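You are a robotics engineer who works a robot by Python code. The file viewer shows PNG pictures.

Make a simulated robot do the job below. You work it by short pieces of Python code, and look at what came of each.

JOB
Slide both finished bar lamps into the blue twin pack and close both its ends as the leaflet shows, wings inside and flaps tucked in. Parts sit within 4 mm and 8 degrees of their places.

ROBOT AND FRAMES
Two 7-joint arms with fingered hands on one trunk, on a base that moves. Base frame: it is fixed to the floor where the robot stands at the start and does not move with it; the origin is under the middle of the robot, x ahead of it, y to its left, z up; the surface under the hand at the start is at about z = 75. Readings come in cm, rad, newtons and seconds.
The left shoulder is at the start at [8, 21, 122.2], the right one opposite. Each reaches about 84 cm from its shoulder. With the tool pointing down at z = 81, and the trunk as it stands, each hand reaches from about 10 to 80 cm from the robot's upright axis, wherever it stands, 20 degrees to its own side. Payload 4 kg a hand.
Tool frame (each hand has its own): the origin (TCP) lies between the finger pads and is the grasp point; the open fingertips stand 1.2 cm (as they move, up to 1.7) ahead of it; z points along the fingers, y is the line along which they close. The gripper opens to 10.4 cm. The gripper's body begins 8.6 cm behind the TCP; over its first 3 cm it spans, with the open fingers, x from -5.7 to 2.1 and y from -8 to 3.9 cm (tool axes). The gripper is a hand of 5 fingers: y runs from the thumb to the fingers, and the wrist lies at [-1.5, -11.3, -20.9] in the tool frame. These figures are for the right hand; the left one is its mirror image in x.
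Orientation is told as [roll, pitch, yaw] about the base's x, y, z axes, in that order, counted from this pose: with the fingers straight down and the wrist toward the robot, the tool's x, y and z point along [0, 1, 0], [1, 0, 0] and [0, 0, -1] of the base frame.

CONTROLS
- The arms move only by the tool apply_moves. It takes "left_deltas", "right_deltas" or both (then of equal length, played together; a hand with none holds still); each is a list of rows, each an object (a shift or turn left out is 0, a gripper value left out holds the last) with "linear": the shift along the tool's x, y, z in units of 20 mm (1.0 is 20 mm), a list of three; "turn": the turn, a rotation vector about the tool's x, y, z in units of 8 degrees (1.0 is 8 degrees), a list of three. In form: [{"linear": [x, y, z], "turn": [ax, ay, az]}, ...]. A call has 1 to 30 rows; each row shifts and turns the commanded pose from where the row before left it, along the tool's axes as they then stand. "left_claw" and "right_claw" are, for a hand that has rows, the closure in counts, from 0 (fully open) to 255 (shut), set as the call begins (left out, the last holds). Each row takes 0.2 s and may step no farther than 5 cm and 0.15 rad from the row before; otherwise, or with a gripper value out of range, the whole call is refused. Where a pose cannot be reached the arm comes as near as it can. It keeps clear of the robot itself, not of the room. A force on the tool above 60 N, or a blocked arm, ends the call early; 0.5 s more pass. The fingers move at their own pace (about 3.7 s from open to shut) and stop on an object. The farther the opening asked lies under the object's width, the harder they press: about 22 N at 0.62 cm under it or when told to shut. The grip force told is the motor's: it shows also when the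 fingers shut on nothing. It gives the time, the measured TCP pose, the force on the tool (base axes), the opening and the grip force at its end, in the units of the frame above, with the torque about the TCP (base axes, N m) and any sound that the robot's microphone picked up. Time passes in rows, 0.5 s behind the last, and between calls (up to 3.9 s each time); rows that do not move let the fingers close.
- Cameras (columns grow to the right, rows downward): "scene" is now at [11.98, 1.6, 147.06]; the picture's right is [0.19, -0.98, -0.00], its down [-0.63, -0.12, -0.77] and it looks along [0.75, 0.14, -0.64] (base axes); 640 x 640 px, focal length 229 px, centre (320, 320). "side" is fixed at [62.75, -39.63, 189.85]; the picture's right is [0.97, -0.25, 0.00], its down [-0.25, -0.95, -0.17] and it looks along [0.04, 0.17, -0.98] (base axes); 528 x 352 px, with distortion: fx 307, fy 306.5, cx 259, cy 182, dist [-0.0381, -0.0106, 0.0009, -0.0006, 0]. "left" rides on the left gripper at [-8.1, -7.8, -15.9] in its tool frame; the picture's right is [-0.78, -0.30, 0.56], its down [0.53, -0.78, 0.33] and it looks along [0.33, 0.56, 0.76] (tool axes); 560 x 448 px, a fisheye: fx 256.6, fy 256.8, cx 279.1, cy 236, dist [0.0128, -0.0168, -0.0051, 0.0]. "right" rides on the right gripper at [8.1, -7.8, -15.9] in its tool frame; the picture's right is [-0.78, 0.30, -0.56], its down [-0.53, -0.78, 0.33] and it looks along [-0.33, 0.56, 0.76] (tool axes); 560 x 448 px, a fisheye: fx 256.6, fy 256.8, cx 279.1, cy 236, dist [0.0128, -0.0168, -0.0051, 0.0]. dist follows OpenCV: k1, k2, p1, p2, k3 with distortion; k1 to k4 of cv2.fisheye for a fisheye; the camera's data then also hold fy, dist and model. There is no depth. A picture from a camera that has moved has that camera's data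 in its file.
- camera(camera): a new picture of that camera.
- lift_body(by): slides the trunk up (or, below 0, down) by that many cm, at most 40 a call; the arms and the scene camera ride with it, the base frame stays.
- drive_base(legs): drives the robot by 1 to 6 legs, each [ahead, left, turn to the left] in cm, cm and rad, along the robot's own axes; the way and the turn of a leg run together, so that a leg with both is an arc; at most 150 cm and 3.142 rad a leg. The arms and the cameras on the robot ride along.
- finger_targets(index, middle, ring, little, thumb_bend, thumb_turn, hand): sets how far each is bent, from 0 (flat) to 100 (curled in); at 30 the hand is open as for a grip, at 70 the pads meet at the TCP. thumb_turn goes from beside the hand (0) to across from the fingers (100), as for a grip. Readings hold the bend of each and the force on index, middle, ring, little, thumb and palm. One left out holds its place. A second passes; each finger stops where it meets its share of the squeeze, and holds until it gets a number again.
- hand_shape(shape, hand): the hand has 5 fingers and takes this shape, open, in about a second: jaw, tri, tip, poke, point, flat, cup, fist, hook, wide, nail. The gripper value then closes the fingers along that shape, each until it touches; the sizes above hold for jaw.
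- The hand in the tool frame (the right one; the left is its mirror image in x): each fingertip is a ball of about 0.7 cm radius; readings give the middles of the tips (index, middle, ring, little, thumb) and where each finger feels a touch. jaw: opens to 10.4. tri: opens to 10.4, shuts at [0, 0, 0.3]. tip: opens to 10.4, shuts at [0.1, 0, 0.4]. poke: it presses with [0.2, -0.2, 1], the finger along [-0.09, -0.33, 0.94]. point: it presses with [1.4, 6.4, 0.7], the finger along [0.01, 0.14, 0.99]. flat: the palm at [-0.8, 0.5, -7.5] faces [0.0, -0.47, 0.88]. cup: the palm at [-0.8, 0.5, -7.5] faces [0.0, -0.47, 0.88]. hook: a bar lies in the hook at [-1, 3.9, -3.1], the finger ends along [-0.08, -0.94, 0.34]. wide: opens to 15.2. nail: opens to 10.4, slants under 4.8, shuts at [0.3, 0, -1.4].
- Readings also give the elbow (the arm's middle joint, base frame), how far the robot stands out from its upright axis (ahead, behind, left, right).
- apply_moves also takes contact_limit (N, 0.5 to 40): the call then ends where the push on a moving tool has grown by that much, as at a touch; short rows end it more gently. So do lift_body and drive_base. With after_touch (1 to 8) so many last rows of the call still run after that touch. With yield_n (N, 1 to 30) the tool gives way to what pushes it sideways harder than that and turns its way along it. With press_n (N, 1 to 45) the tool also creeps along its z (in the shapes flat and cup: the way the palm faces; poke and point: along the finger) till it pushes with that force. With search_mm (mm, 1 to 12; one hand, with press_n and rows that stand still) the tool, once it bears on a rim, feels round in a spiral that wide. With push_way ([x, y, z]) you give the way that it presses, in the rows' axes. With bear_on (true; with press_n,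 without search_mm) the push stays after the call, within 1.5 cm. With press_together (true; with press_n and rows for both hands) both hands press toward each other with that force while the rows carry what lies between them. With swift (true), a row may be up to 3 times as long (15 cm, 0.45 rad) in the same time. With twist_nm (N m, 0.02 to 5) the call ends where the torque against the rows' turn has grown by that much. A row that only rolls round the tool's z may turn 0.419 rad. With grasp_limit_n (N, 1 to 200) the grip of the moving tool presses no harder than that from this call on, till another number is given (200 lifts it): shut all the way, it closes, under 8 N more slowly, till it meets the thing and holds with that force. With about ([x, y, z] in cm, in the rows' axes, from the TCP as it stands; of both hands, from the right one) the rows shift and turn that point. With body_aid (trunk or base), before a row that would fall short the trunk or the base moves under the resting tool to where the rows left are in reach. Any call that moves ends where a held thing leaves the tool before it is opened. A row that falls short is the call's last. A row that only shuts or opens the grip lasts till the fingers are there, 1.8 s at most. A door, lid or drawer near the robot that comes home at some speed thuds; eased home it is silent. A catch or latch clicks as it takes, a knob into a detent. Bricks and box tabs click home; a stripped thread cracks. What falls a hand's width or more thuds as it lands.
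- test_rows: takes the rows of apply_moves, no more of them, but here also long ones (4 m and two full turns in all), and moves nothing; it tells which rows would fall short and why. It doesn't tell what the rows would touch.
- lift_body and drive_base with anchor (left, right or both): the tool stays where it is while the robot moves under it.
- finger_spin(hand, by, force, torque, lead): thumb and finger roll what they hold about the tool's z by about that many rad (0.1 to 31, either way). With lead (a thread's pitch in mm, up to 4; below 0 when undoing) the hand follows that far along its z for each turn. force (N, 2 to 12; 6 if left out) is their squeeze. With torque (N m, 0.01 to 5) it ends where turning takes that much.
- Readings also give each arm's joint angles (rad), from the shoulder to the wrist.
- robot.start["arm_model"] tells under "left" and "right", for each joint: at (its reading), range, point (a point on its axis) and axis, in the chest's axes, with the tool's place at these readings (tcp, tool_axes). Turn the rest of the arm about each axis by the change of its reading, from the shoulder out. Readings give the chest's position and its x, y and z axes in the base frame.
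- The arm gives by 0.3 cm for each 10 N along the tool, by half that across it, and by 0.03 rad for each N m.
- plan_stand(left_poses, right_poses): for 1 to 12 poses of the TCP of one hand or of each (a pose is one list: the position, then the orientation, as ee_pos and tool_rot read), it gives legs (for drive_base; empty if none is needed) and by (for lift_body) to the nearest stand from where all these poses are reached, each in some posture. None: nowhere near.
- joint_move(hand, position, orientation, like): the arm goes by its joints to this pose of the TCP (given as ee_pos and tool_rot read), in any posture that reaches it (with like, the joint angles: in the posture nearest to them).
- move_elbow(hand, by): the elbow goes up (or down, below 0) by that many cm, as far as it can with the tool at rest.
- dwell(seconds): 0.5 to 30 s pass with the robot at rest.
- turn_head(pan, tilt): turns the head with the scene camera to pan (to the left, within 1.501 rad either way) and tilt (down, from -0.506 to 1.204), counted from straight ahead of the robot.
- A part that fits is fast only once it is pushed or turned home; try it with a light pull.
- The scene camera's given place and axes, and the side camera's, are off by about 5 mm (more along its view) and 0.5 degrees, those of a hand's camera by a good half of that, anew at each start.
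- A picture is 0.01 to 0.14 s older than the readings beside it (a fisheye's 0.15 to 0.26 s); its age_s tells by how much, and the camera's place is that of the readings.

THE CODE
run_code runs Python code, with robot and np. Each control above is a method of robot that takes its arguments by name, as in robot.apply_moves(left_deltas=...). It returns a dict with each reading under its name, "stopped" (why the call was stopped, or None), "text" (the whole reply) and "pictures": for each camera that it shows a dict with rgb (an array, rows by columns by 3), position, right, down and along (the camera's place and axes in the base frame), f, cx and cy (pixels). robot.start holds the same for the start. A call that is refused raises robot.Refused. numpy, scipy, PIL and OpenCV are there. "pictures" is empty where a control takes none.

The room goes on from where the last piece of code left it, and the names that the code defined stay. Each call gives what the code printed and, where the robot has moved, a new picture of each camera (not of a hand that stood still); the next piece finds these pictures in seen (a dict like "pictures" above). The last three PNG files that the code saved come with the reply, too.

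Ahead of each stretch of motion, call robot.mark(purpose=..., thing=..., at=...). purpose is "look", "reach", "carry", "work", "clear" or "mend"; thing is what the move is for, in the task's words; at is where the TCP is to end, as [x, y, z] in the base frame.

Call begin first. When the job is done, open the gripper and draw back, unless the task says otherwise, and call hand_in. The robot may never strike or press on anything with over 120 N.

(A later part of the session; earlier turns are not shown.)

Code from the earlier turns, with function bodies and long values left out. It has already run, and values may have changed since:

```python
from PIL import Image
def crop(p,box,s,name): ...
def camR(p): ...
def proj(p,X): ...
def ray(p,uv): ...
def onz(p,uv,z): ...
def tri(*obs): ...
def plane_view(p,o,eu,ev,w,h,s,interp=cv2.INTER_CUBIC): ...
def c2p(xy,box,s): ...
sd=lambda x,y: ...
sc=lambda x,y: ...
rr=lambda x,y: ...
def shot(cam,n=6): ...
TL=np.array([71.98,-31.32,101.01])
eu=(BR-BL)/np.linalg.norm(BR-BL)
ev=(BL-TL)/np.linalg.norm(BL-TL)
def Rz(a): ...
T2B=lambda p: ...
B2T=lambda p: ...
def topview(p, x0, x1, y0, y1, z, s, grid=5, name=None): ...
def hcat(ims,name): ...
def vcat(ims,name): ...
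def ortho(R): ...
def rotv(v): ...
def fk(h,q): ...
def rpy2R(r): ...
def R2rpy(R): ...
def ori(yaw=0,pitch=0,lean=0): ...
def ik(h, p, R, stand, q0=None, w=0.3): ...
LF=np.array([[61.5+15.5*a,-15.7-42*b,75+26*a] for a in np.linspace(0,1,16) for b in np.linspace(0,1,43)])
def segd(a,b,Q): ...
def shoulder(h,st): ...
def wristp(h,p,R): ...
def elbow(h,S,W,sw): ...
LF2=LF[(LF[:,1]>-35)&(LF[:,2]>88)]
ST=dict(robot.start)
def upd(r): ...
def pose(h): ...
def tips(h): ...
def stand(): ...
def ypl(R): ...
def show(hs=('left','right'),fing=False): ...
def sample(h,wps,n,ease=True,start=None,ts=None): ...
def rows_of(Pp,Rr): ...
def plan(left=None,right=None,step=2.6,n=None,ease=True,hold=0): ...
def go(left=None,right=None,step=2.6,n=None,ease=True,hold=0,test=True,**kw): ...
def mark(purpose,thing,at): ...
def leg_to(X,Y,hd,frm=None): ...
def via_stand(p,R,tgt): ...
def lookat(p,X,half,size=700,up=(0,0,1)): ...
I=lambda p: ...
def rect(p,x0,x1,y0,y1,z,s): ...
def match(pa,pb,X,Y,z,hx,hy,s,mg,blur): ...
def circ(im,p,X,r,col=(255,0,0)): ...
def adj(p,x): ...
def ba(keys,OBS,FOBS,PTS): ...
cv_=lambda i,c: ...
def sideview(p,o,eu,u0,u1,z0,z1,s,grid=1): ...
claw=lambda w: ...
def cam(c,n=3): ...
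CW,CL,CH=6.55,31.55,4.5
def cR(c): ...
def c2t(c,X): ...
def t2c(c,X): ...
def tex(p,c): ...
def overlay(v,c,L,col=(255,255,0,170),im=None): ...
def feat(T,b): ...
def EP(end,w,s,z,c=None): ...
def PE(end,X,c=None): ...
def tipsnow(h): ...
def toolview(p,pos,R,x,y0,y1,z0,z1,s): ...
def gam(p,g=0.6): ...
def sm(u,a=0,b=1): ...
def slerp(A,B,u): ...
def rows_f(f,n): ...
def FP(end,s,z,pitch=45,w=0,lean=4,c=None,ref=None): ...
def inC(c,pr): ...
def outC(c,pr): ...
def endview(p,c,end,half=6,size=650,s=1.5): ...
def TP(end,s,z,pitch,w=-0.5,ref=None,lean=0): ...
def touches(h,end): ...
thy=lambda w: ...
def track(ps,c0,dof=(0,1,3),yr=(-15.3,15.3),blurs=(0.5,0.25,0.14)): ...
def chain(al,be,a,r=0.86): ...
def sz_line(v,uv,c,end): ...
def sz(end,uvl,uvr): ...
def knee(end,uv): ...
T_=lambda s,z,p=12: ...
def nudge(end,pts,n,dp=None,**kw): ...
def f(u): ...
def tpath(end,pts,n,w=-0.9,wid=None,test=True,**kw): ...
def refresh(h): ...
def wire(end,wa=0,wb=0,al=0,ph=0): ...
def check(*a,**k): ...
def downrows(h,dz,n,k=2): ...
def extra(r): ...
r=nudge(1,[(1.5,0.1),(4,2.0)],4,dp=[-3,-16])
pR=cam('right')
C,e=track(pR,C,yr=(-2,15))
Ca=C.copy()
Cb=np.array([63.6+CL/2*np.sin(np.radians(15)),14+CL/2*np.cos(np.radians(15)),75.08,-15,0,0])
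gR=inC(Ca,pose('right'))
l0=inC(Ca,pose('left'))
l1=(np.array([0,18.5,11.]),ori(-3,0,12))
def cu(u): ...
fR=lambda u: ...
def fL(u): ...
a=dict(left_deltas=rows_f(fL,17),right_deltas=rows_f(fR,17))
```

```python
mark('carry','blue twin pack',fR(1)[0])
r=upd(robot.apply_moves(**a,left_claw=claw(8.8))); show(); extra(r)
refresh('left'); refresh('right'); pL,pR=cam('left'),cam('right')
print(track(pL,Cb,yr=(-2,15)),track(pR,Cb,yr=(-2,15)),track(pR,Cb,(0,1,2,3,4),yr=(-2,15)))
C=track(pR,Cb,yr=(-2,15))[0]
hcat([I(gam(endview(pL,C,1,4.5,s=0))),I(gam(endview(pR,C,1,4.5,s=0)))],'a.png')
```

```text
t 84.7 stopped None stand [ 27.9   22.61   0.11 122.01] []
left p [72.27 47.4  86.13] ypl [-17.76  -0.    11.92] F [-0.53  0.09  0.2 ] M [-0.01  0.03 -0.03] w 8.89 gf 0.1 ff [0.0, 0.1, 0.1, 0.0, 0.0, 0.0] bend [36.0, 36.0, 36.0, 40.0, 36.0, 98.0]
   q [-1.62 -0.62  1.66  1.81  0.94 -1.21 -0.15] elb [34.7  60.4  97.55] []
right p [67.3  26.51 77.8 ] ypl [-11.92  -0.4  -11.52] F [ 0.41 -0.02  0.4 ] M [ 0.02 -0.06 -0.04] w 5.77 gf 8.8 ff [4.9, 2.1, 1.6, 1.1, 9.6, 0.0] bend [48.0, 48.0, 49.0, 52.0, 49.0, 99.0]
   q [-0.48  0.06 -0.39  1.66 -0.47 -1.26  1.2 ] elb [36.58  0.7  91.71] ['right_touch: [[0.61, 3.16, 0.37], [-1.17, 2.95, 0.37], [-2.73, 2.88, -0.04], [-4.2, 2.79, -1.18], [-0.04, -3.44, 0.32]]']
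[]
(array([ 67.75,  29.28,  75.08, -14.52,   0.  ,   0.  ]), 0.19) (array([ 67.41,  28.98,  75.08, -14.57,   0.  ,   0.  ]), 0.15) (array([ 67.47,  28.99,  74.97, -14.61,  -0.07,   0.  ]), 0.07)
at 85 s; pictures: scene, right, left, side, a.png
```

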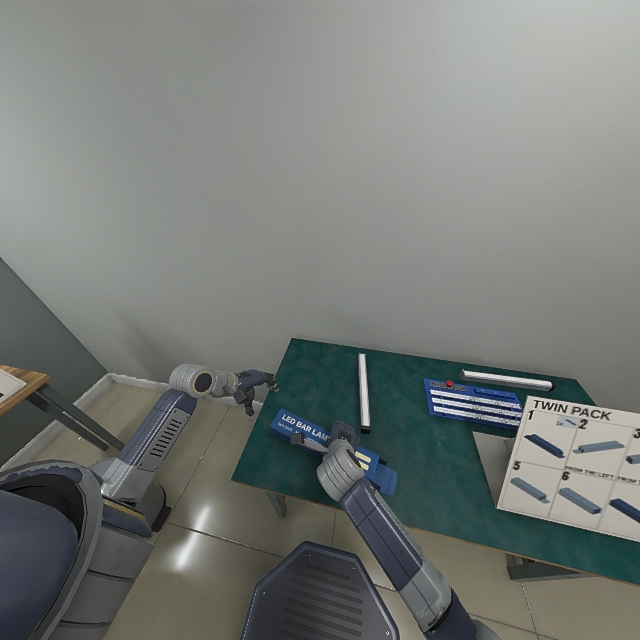

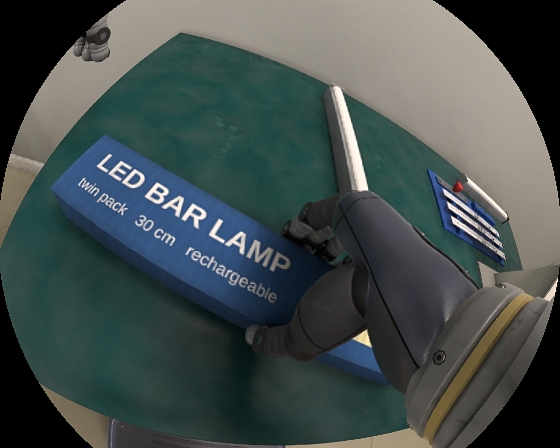

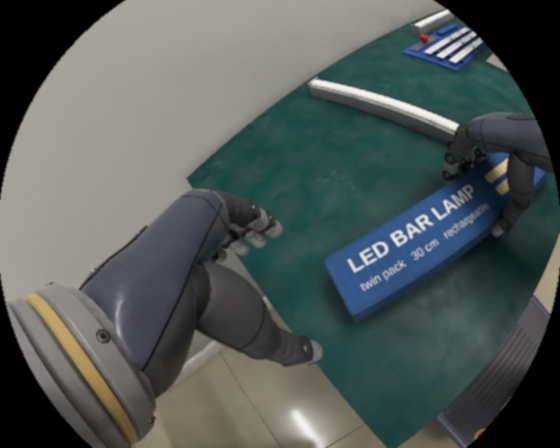

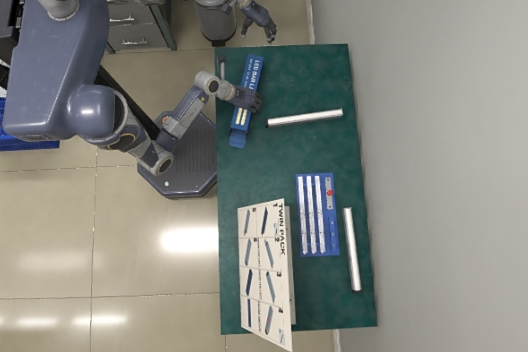

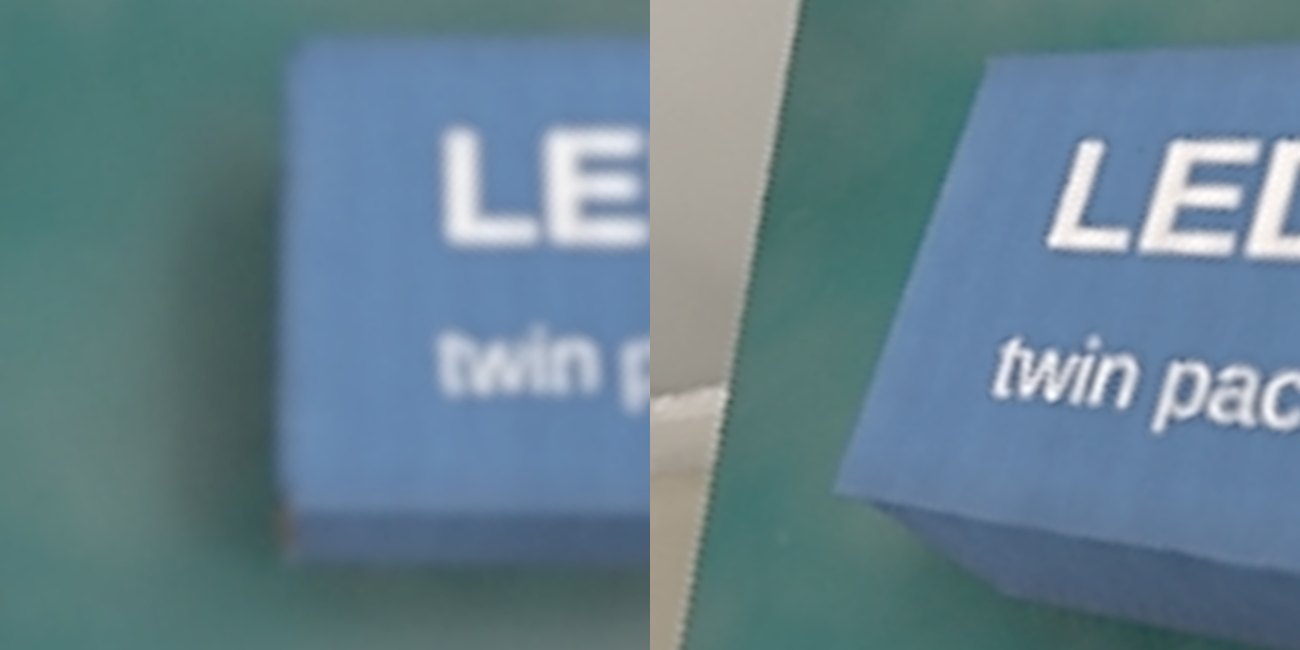

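```python
C=np.array([67.58,29.1,75.0,-14.58,0,0])
G2=(np.array([103.05,-31.0,76.85]),ori(1.5,-4,3))
W=wristp('right',*G2); res=[]
for X in (48,50,52,54,56):
 for Y in (4,6,8,10,12,14):
  for hd in (10,20,30):
   for z in (139,141,143,145):
    st=(X,Y,hd,z); S=shoulder('right',st)
    if np.linalg.norm(W-S)>58.0: continue
    c=min(min(segd(S,E,LF2),segd(E,W,LF2)) for E in [elbow('right',S,W,sw) for sw in (-15,15,45)])
    res.append((round(float(c),1),st,round(float(np.linalg.norm(W-S)),1)))
for X in (48,50,52,54,56):
    print([sorted([a for a in res if a[1][0]==X and a[1][2]==hd],reverse=True)[:1] for hd in(10,20,30)])
```

```text
[[(7.3, (48, 8, 10, 141), 57.9)], [(8.2, (48, 6, 20, 143), 57.8)], [(8.4, (48, 6, 30, 143), 57.5)]]
[[(7.8, (50, 6, 10, 143), 57.6)], [(8.8, (50, 4, 20, 145), 57.6)], [(9.1, (50, 4, 30, 145), 57.3)]]
[[(8.5, (52, 10, 10, 143), 58.0)], [(9.0, (52, 6, 20, 145), 57.4)], [(9.5, (52, 6, 30, 145), 57.2)]]
[[(9.1, (54, 8, 10, 145), 57.8)], [(9.3, (54, 8, 20, 145), 57.2)], [(9.9, (54, 8, 30, 145), 57.3)]]
[[(9.4, (56, 10, 10, 145), 57.6)], [(9.7, (56, 10, 20, 145), 57.2)], [(10.4, (56, 14, 30, 143), 58.0)]]
at 85 s; pictures: none, as the robot has not moved
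```

```python
p,R=pose('right')
mark('clear','blue twin pack',p+[0,0,6])
upd(robot.apply_moves(right_deltas=[{'linear':[0,0,0]}]*2,right_claw=claw(7.8))); show('right')
CARRY=(np.array([59,-3,86.]),ori(-15,-4,0))
mark('reach','far bar lamp',G2[0])
LH=(c2t(C,[-0.4,2.6,11]),ori(C[3]-3,0,12))
pl=pose('left'); N=16
Pr,Rr=sample('right',[(p+[0,0,4.5],None),(p+[-1.5,-6,8],None),CARRY],N)
a=dict(right_deltas=rows_of(Pr,Rr),left_deltas=rows_f(lambda u:(pl[0]+(LH[0]-pl[0])*sm(u,0.35,1),slerp(pl[1],LH[1],u)),N))
print(robot.test_rows(**a)['text'][:60])
r=upd(robot.apply_moves(**a)); show(); extra(r)
SW=stand().copy()
refresh('left'); refresh('right'); pL,pR=cam('left'),cam('right')
print(track(pL,C),track(pR,C))
```

```text
t 86.0 stopped None stand [ 27.9   22.61   0.11 122.01] []
right p [67.53 26.62 77.77] ypl [-11.92  -0.4  -11.4 ] F [-0.98  0.3   0.2 ] M [-0.02  0.02  0.02] w 7.74 gf 0.1 ff [0.0, 0.1, 0.1, 0.1, 0.0, 0.1] bend [40.0, 40.0, 40.0, 40.0, 41.0, 99.0]
   q [-0.48  0.06 -0.39  1.66 -0.47 -1.26  1.19] elb [36.51  0.61 92.36] []
every row is in reach
left fingertips at the last pose, as n
t 89.7 stopped None stand [ 27.9   22.61   0.11 122.04] []
left p [67.79 31.62 85.95] ypl [-17.82  -0.    11.92] F [-0.54  0.6  -0.1 ] M [ 0.02 -0.03  0.02] w 8.89 gf 0.2 ff [0.0, 0.0, 0.1, 0.0, 0.0, 0.0] bend [36.0, 36.0, 36.0, 40.0, 36.0, 98.0]
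   q [-1.59 -0.29  1.28  2.05  0.39 -1.28  0.19] elb [34.04 52.98 93.58] []
right p [58.8  -3.28 86.02] ypl [-15.07  -3.84  -0.29] F [ 0.26 -0.25 -0.4 ] M [ 0.   -0.02  0.03] w 7.71 gf 0.2 ff [0.0, 0.0, 0.0, 0.0, 0.1, 0.0] bend [40.0, 40.0, 40.0, 40.0, 42.0, 99.0]
   q [-0.11 -0.46  0.27  2.35  0.04 -1.32  0.17] elb [21.05  0.11 96.13] []
[]
(array([ 67.89,  29.07,  75.  , -14.86,   0.  ,   0.  ]), 0.17) (array([ 67.68,  28.73,  75.  , -15.11,   0.  ,   0.  ]), 0.17)
at 90 s; pictures: scene, right, left, side
```

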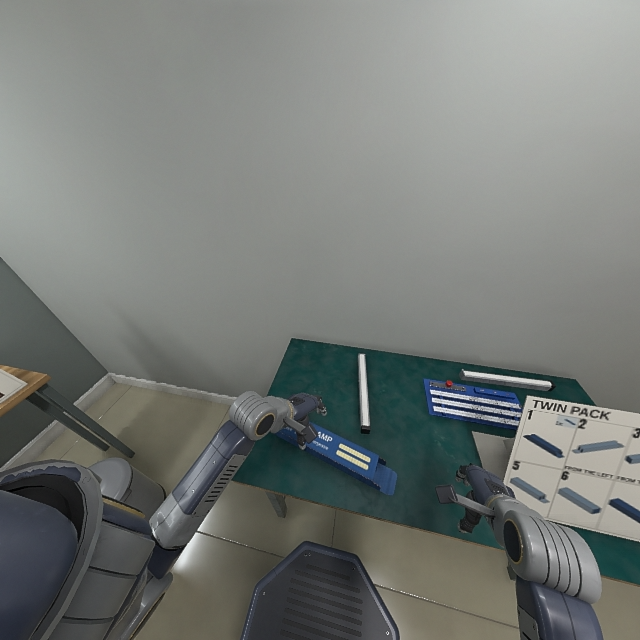

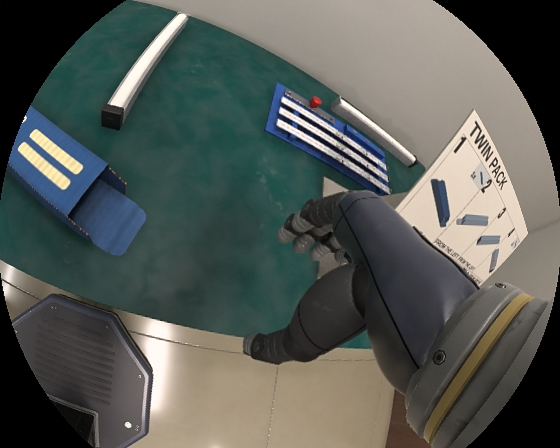

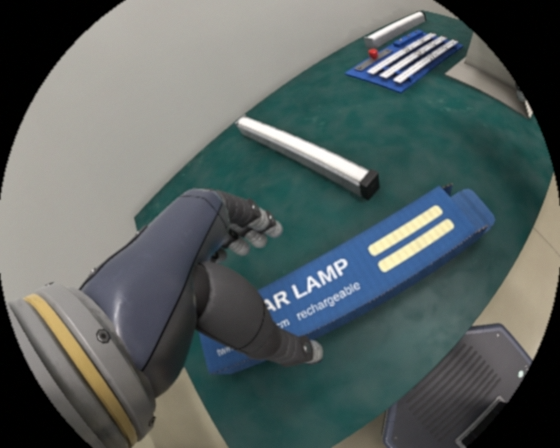

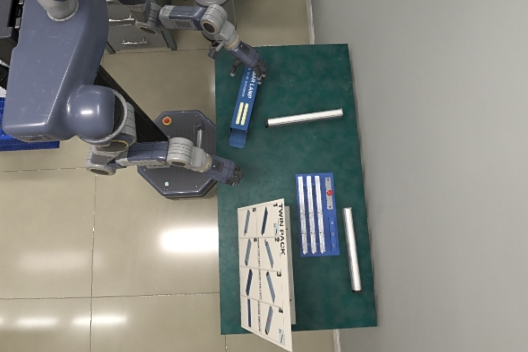

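```python
C=np.array([67.8,28.9,75.0,-14.95,0,0])
mark('reach','far bar lamp',G2[0])
r=upd(robot.lift_body(by=22)); extra(r)
r=upd(robot.drive_base(legs=[leg_to(54,9,25)])); show(); extra(r)
refresh('right'); pR=cam('right'); pS=cam('scene'); pD=cam('side')
HOV=(G2[0]+[0,0,8],G2[1])
a=plan(right=[([100.5,-20,101],ori(4,-4,3)),HOV]); print(len(a['right_deltas']),robot.test_rows(**a)['text'][:300])
print(robot.test_rows(**plan(right=[([100.5,-20,101],ori(4,-4,3)),HOV,G2]))['text'][:300])
q=np.array(ST['right_joint angles'])
for p,R in list(zip(*sample('right',[([100.5,-20,101],ori(4,-4,3)),HOV,G2],10))):
    q,e,pts,mg=ik('right',p,R,stand(),q); print(p,q,'err %.2f'%e,pts[3],'clear %.1f'%min(segd(pts[3],pts[5],LF),segd(pts[1],pts[3],LF)))
Image.fromarray(plane_view(pS,TL-2*eu-2*ev,eu,ev,46,34,28)).save('c.png')
```

```text
[]
t 95.5 stopped None stand [ 54.02   8.96  25.55 143.97] []
left p [ 85.92  34.58 107.96] ypl [ 7.73 -0.   11.92] F [0.79 1.09 1.1 ] M [ 0.04 -0.    0.  ] w 8.89 gf 0.0 ff [0.0, 0.0, 0.1, 0.0, 0.0, 0.0] bend [36.0, 36.0, 36.0, 40.0, 36.0, 98.0]
   q [-1.59 -0.29  1.28  2.05  0.4  -1.28  0.2 ] elb [ 46.27  38.74 115.65] []
right p [ 92.82  -0.84 108.02] ypl [10.37 -3.78 -0.34] F [-0.37 -0.69  0.1 ] M [ 0.02 -0.01 -0.03] w 7.71 gf 0.1 ff [0.0, 0.1, 0.1, 0.0, 0.0, 0.0] bend [40.0, 40.0, 40.0, 40.0, 42.0, 99.0]
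   q [-0.13 -0.46  0.29  2.35  0.04 -1.33  0.18] elb [ 57.07 -14.31 118.25] []
[]
16 every row is in reach
right fingertips at the last pose, as now bent (base frame): [[99.0, -51.6, 84.2], [98.7, -53.3, 84.3], [98.4, -54.9, 84.8], [98.4, -56.4, 86.2], [89.7, -50.6, 85.0]]
every row is in reach
right fingertips at the last pose, as now bent (base frame): [[98.9, -51.6, 76.2], [98.7, -53.3, 76.3], [98.4, -54.9, 76.8], [98.4, -56.4, 78.2], [89.7, -50.6, 77.0]]
[ 92.93  -0.94 107.93] [-0.13 -0.45  0.29  2.34  0.04 -1.33  0.17] err 0.00 [ 57.56 -14.05 117.86] clear 23.9
[ 94.37  -4.19 107.58] [-0.09 -0.43  0.43  2.31  0.17 -1.33  0.03] err 0.00 [ 57.77 -12.92 117.46] clear 23.3
[ 96.2   -8.42 106.61] [-0.05 -0.37  0.6   2.22  0.29 -1.33 -0.15] err 0.00 [ 58.88 -11.36 116.64] clear 21.9
[ 98.13 -13.13 104.86] [-0.01 -0.28  0.76  2.09  0.36 -1.32 -0.34] err 0.00 [ 61.01  -9.57 115.59] clear 19.9
[ 99.83 -17.8  102.41] [ 0.03 -0.17  0.89  1.93  0.38 -1.3  -0.53] err 0.00 [ 63.98  -7.64 114.64] clear 17.9
[101.07 -22.18  99.33] [ 0.11 -0.03  0.99  1.75  0.37 -1.27 -0.75] err 0.00 [ 67.94  -5.56 114.05] clear 16.0
[102.13 -26.7   94.65] [ 0.29  0.15  1.04  1.5   0.33 -1.21 -1.04] err 0.01 [ 73.48  -4.25 114.19] clear 14.6
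[102.84 -29.99  89.29] [ 0.49  0.28  1.04  1.22  0.29 -1.09 -1.26] err 0.00 [ 77.84  -5.1  114.92] clear 14.1
[103.05 -31.    84.39] [ 0.62  0.35  1.04  0.99  0.28 -0.95 -1.41] err 0.00 [ 79.86  -6.41 115.49] clear 13.5
[103.05 -31.    80.13] [ 0.75  0.4   1.03  0.77  0.28 -0.82 -1.55] err 0.00 [ 81.2   -8.02 116.01] clear 12.9
[103.05 -31.    76.85] [ 0.89  0.46  1.02  0.54  0.28 -0.7  -1.69] err 0.00 [ 82.29 -10.3  116.68] clear 12.6
at 96 s; pictures: scene, right, left, side, c.png
```

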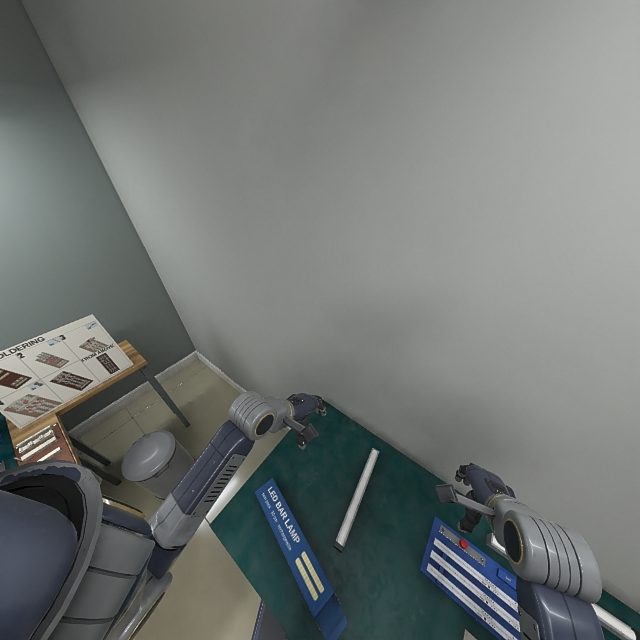

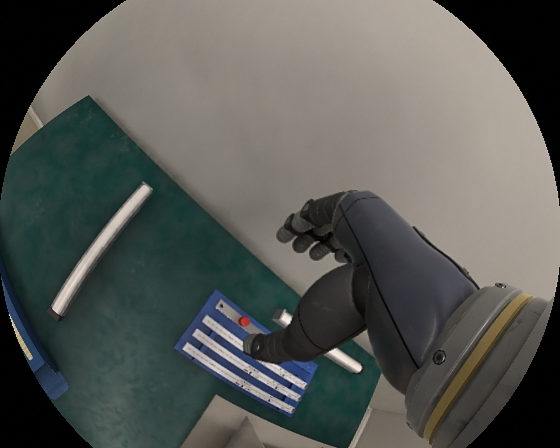

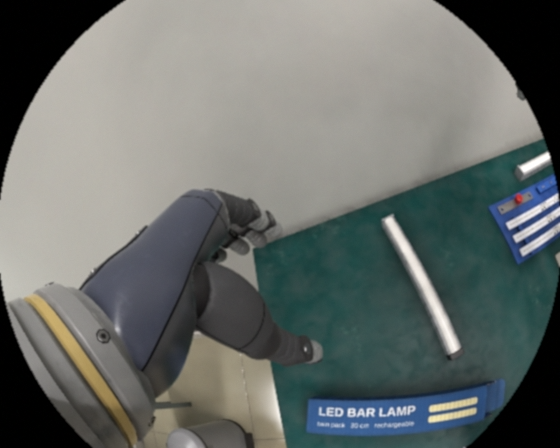

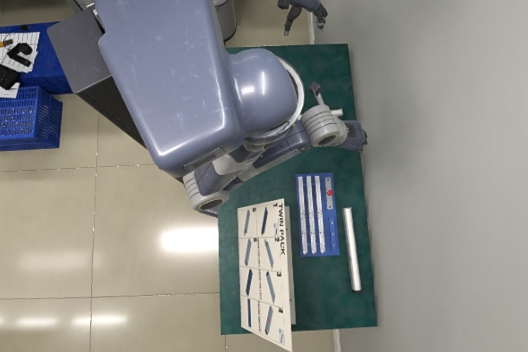

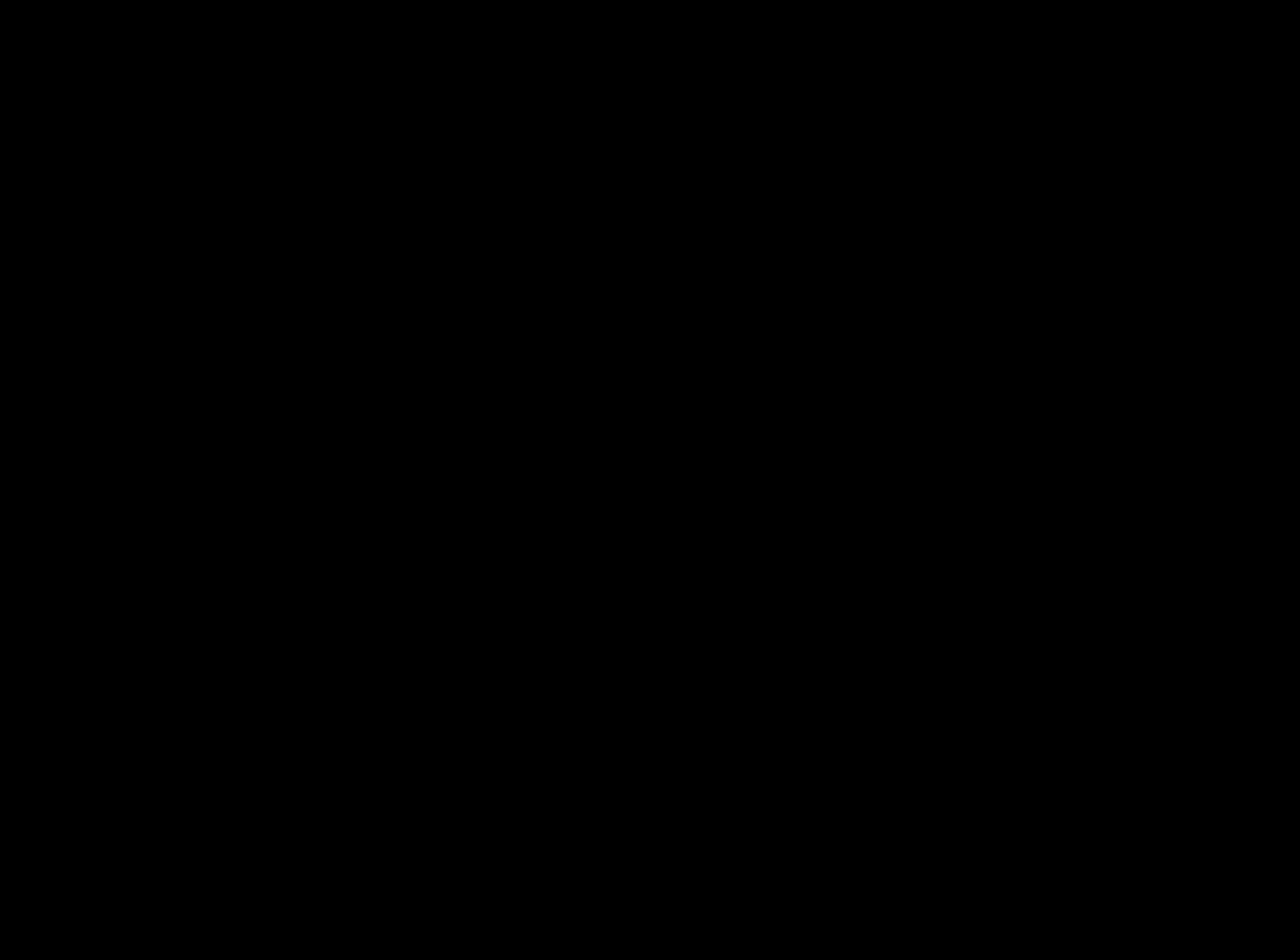

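```python
CARRY_EX=pose('right')
mark('reach','far bar lamp',G2[0])
r=go(right=[([100.5,-20,101],ori(4,-4,3)),(G2[0]+[0,0,6],G2[1])],step=3.0,right_claw=claw(5.0)); show('right'); extra(r)
def armclear():
    E=B2T(ST['right_elbow']); W=wristp('right',*pose('right')); return round(min(segd(E,W,LF),segd(shoulder('right',stand()),E,LF)),1)
refresh('right'); pR=cam('right'); print(armclear())
LL,LW,LHt=30.7,2.66,2.95
def lampwire():
    a,b=LW/2,LL/2
    return [[[-a,-b,LHt],[a,-b,LHt],[a,b,LHt],[-a,b,LHt],[-a,-b,LHt]],[[-a,-b,0],[a,-b,0],[a,b,0],[-a,b,0],[-a,-b,0]]]+[[[x,y,0],[x,y,LHt]] for x in(-a,a) for y in(-b,b)]
L2=np.array([103.1,-32.85,75,1.5,0,0])
v=gam(lookat(pR,[103,-25,77],11,900,up=(1,0,0.5))); im=overlay(v,L2,lampwire())
for t in tips('right'): circ(im,v,t,.7)
im.save('a.png'); print(tips('right'))
```

```text
t 99.5 stopped None stand [ 54.01   8.96  25.55 143.94] []
right p [102.95 -30.76  82.91] ypl [ 1.6  -3.78  2.92] F [-0.43  0.11  0.1 ] M [ 0.04 -0.01  0.01] w 4.99 gf 0.2 ff [0.1, 0.1, 0.1, 0.1, 0.0, 0.0] bend [51.0, 51.0, 51.0, 51.0, 51.0, 100.0]
   q [ 0.6   0.38  1.15  0.94  0.26 -0.92 -1.49] elb [ 80.7   -6.39 116.08] []
[]
13.6
[[106.23 -30.29  82.29]
 [106.23 -31.92  82.38]
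 [106.38 -33.61  82.88]
 [106.71 -35.04  84.18]
 [ 99.65 -31.01  82.94]]
at 100 s; pictures: scene, right, side, a.png
```

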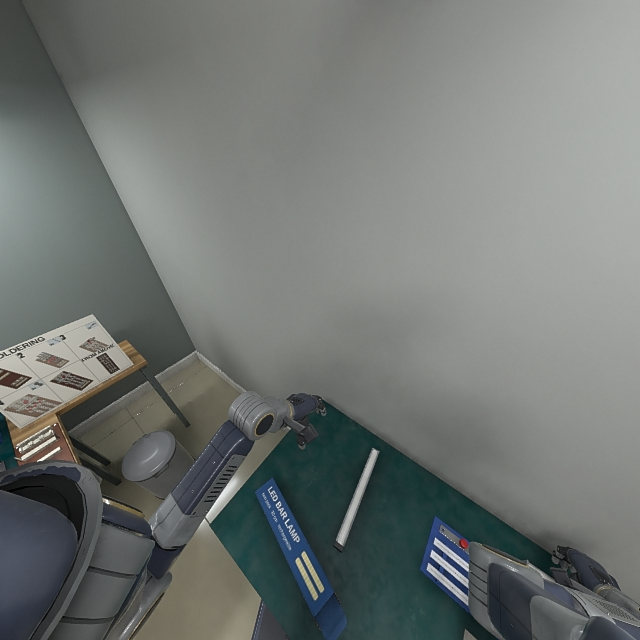

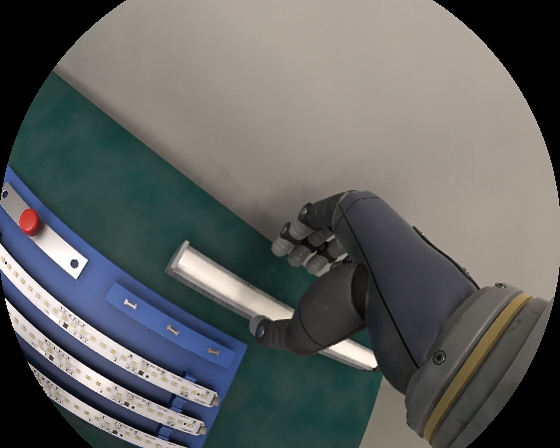

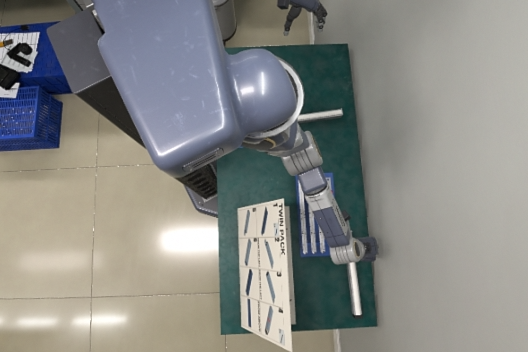

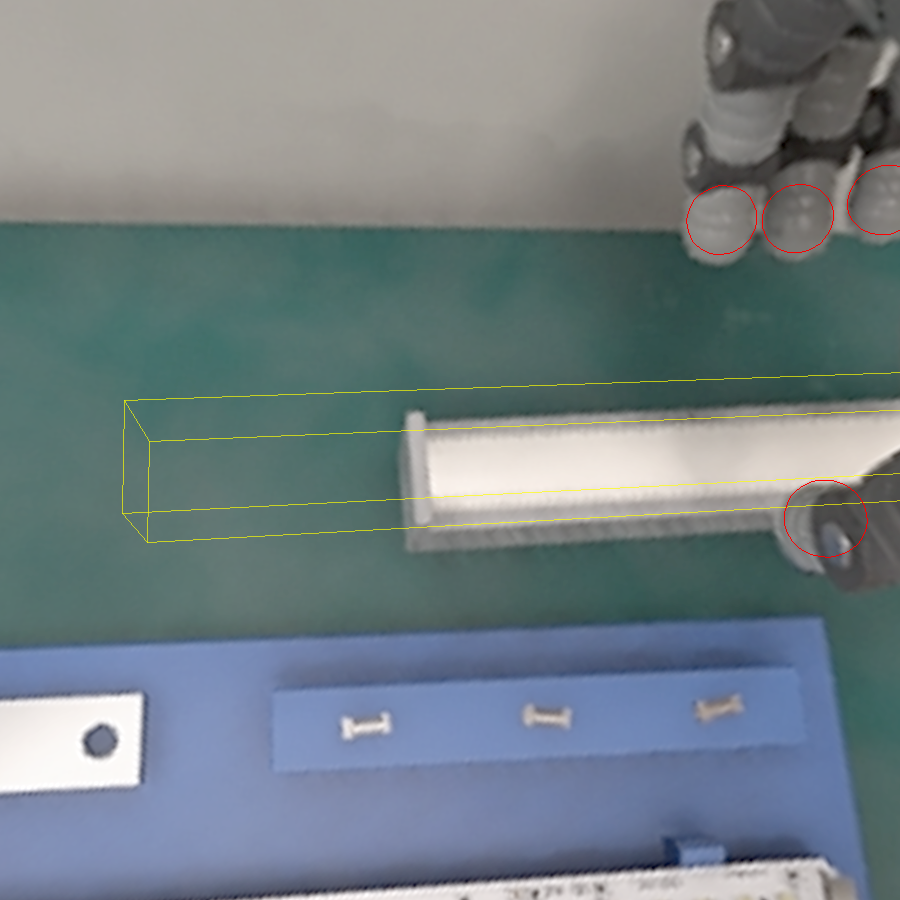

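```python
refresh('right'); pR=cam('right'); pD=cam('side')
vcat([topview(pD,94,112,-62,-14,77.95,27,2),topview(pR,94,112,-62,-14,77.95,27,2)],'a.png')
vcat([topview(pD,78,112,-62,10,75.5,12,5),topview(cv_(0,'side'),78,112,-62,10,75.5,12,5)],'b.png')
```

```text
at 100 s; pictures: a.png, b.png
```

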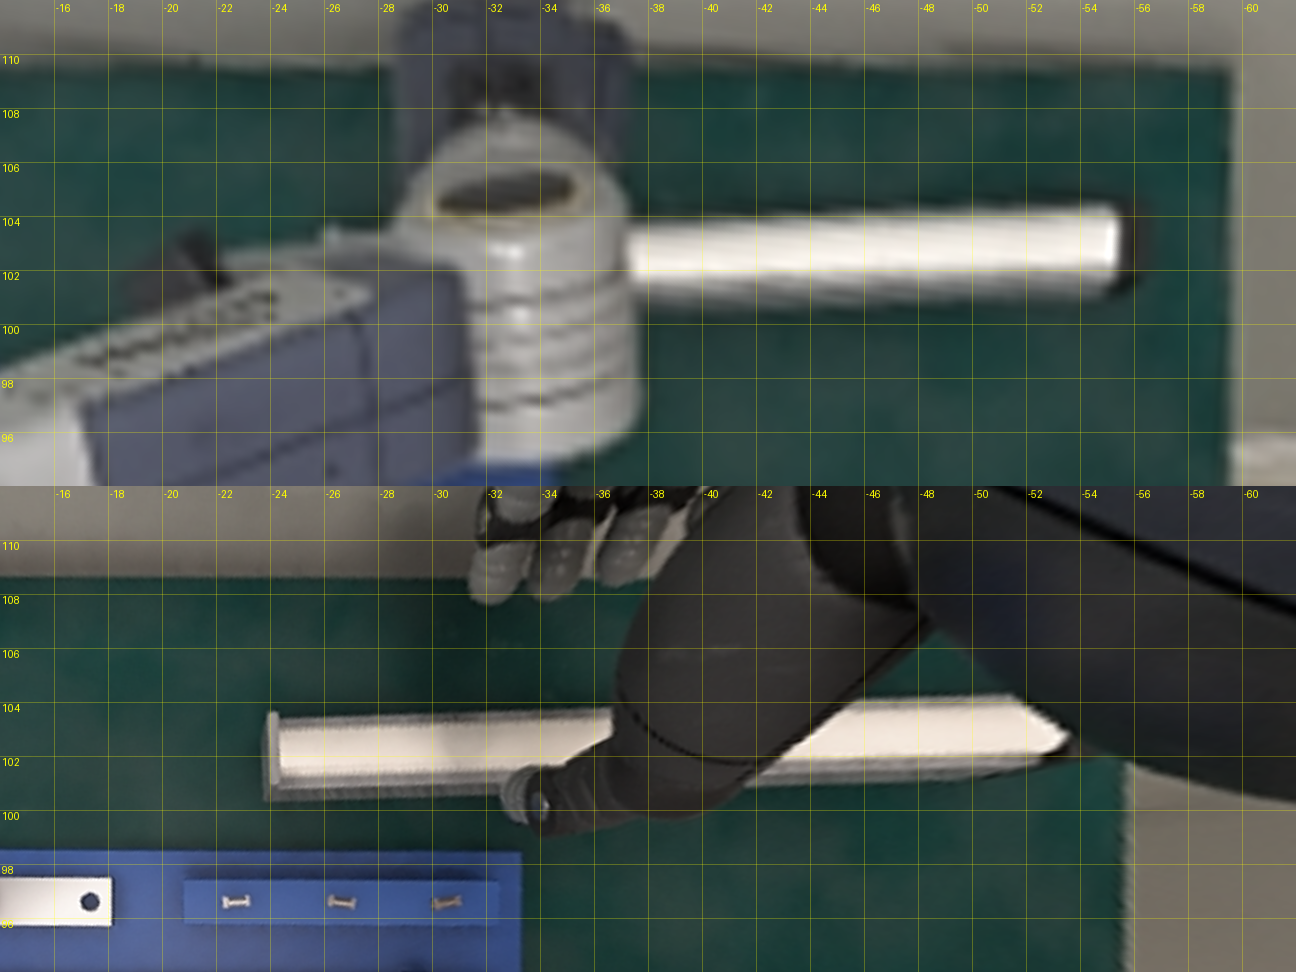

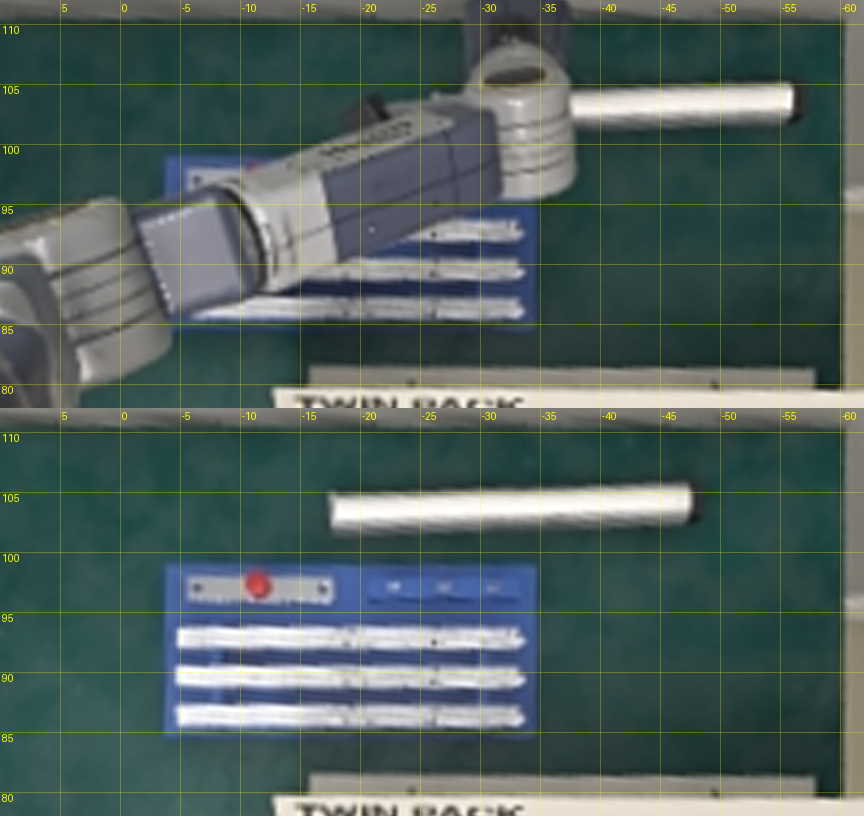

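```python
r=upd(robot.dwell(seconds=0.5)); extra(r)
refresh('right'); pR=cam('right'); pD=cam('side')
vcat([topview(pD,94,112,-62,-14,77.95,27,2),topview(pR,94,112,-62,-14,77.95,27,2)],'a.png')
```

```text
[]
at 100 s; pictures: scene, side, a.png
```

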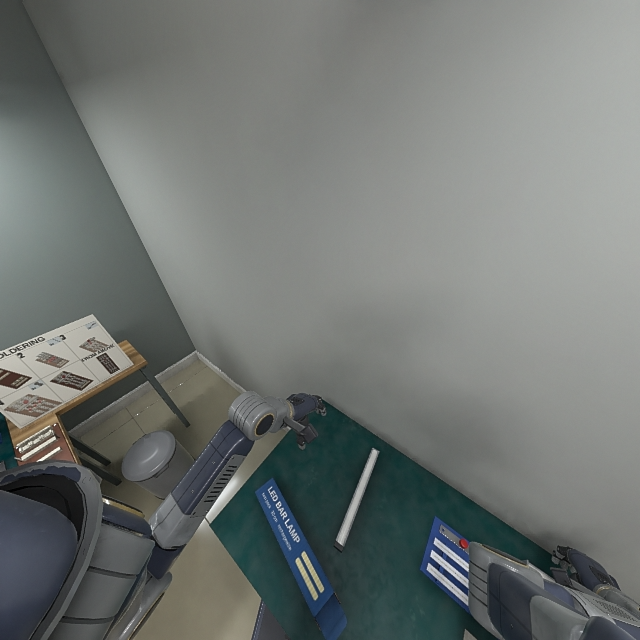

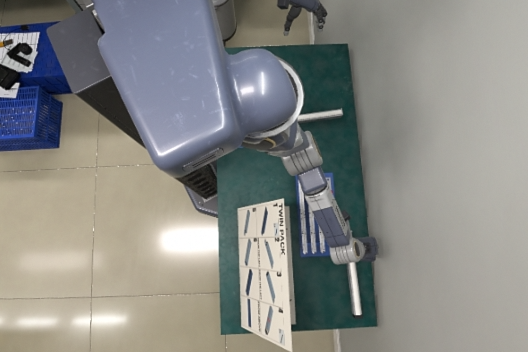

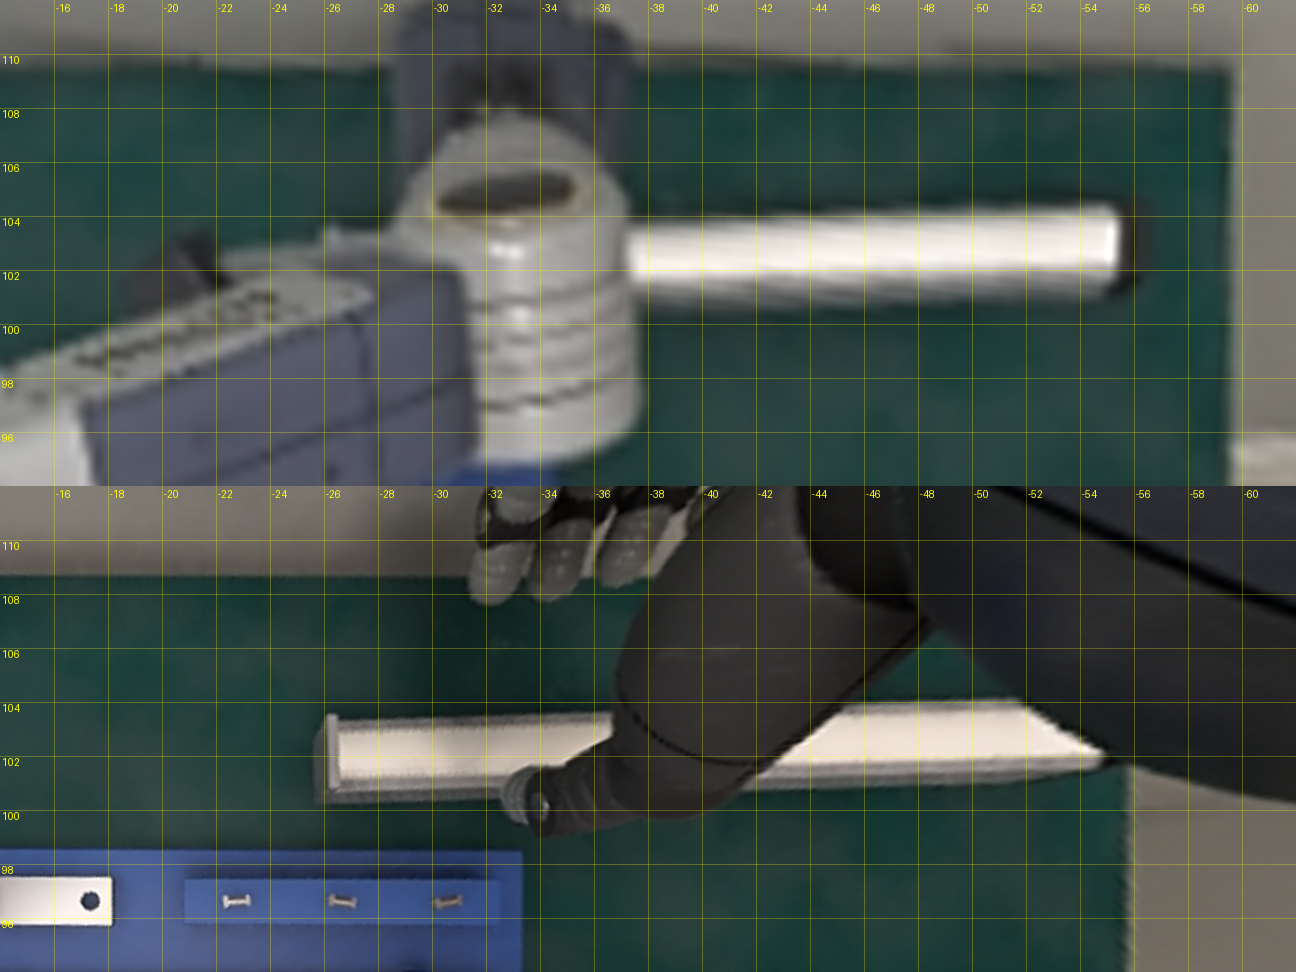

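```python
L2=np.array([102.57,-41.35,75,1.6,0,0])
G2=(c2t(L2,[0.1,1.8,1.8]),ori(1.6+1.5,-4,3))
q=np.array(ST['right_joint angles']); st=stand()
q,e,pts,mg=ik('right',G2[0]+[0,0,5],G2[1],st,q); pts=pts-[0,0,5]
print(q,e,'clear %.1f'%min(segd(pts[3],pts[5],LF),segd(pts[1],pts[3],LF)))
mark('reach','far bar lamp',G2[0])
r=go(right=[(G2[0]+[0,0,5],G2[1])],step=1.8); show('right'); extra(r)
refresh('right'); pR=cam('right'); print(armclear())
v=gam(lookat(pR,[103,-33,77],11,900,up=(1,0,0.5))); im=overlay(v,L2,lampwire())
for t in tips('right'): circ(im,v,t,.7)
im.save('a.png'); print(t2c(L2,tips('right')))
```

```text
[ 1.15  0.64  1.01  0.47  0.06 -0.86 -1.72] 0.013855706929472062 clear 12.8
t 101.7 stopped None stand [ 54.01   8.96  25.55 144.03] []
right p [102.5  -39.66  81.69] ypl [ 2.81 -4.01  2.81] F [-1.34  0.54 -0.5 ] M [ 0.   -0.01  0.01] w 4.99 gf 0.0 ff [0.0, 0.0, 0.0, 0.0, 0.0, 0.1] bend [51.0, 51.0, 51.0, 51.0, 51.0, 100.0]
   q [ 1.15  0.64  1.02  0.48  0.06 -0.87 -1.72] elb [ 84.48 -16.36 119.42] []
[]
15.2
[[ 3.3   2.24  6.16]
 [ 3.3   0.61  6.24]
 [ 3.44 -1.08  6.74]
 [ 3.77 -2.51  8.03]
 [-3.27  1.56  6.83]]
at 102 s; pictures: scene, right, side, a.png
```

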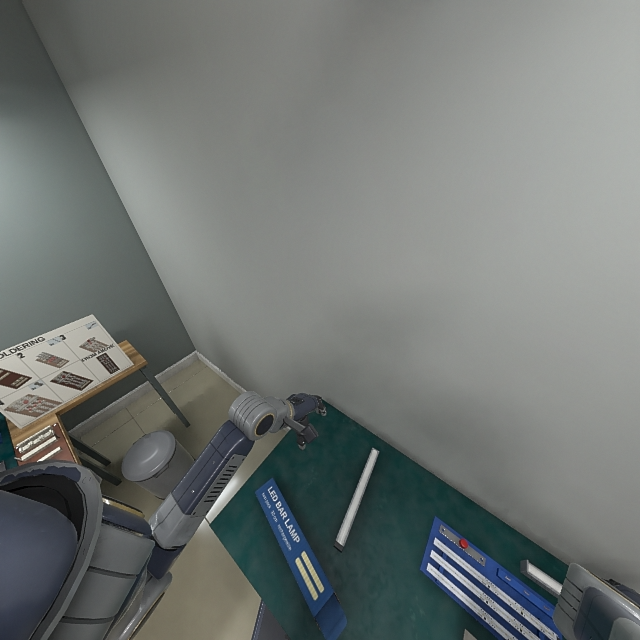

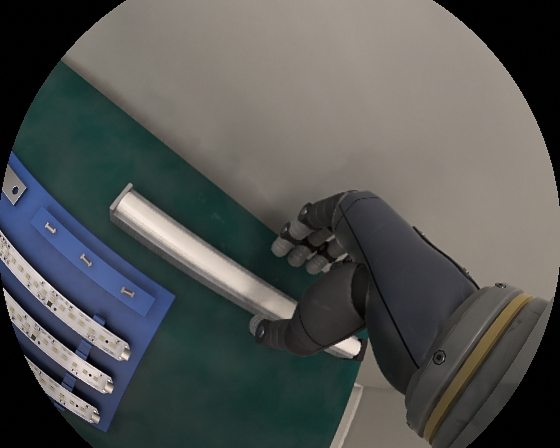

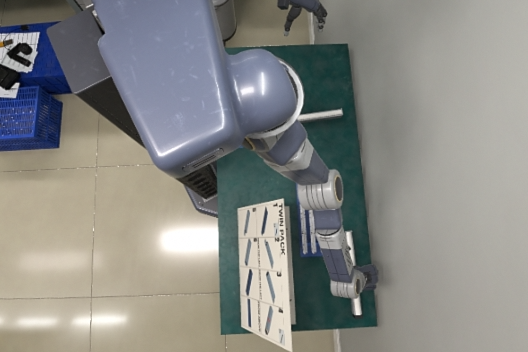

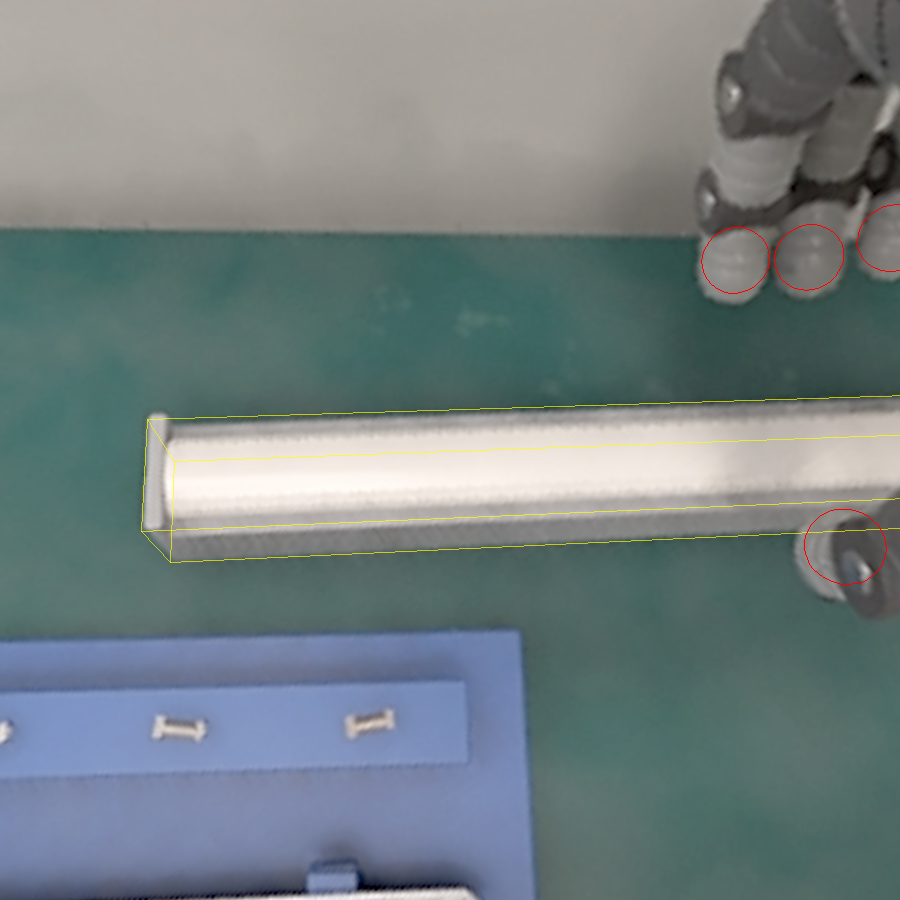

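```python
mark('reach','far bar lamp',G2[0])
r=upd(robot.lift_body(by=-5.0,contact_limit=6)); show('right'); extra(r); print(t2c(L2,tips('right')))
if r['stopped'] is None:
    r=upd(robot.apply_moves(right_deltas=[{'linear':[0,0,0]}]*3,right_claw=255,grasp_limit_n=15)); show('right',True); extra(r)
refresh('right'); pR=cam('right'); print(armclear())
v=gam(lookat(pR,[103,-33,77],11,900,up=(1,0,0.5))); im=overlay(v,L2,lampwire()); im.save('a.png')
topview(pR,96,108,-62,-22,77.95,32,1,'b.png')
```

```text
t 105.5 stopped None stand [ 54.01   8.96  25.55 139.03] []
right p [102.45 -39.38  76.77] ypl [ 3.32 -4.18  2.81] F [-0.27 -0.16 -0.3 ] M [-0.01  0.03  0.01] w 4.99 gf 0.0 ff [0.1, 0.1, 0.0, 0.0, 0.1, 0.1] bend [51.0, 51.0, 51.0, 51.0, 51.0, 100.0]
   q [ 1.15  0.64  1.04  0.47  0.04 -0.87 -1.74] elb [ 84.31 -16.26 114.6 ] []
[]
[[ 3.12  2.58  1.11]
 [ 3.12  0.95  1.19]
 [ 3.28 -0.74  1.69]
 [ 3.63 -2.17  2.98]
 [-3.45  1.85  1.8 ]]
t 107.4 stopped None stand [ 54.01   8.97  25.55 139.03] []
right p [102.45 -39.38  76.76] ypl [ 3.44 -4.18  2.81] F [-0.01 -0.92 -0.1 ] M [-0.   -0.03  0.1 ] w 2.26 gf 14.6 ff [6.8, 3.7, 2.9, 0.1, 13.3, 0.0] bend [62.0, 62.0, 63.0, 66.0, 61.0, 100.0]
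   q [ 1.15  0.65  1.04  0.47  0.04 -0.87 -1.74] elb [ 84.31 -16.26 114.6 ] ['right_touch: [[0.61, 1.25, 0.43], [-1.06, 1.31, 0.38], [-2.73, 1.19, 0.13], -, [-0.05, -1.39, 0.18]]']
   tips tool [[0.67, 1.75, 0.44], [-1.06, 1.75, 0.5], [-2.65, 1.72, 0.09], [-4.25, 1.48, -1.21], [0.04, -1.85, 0.31]]
   tips T [[104.12, -38.63, 76.16], [104.22, -40.35, 76.19], [104.32, -41.92, 76.67], [104.28, -43.46, 78.06], [100.58, -39.46, 76.58]]
[]
12.8
at 107 s; pictures: scene, right, left, side, a.png, b.png
```

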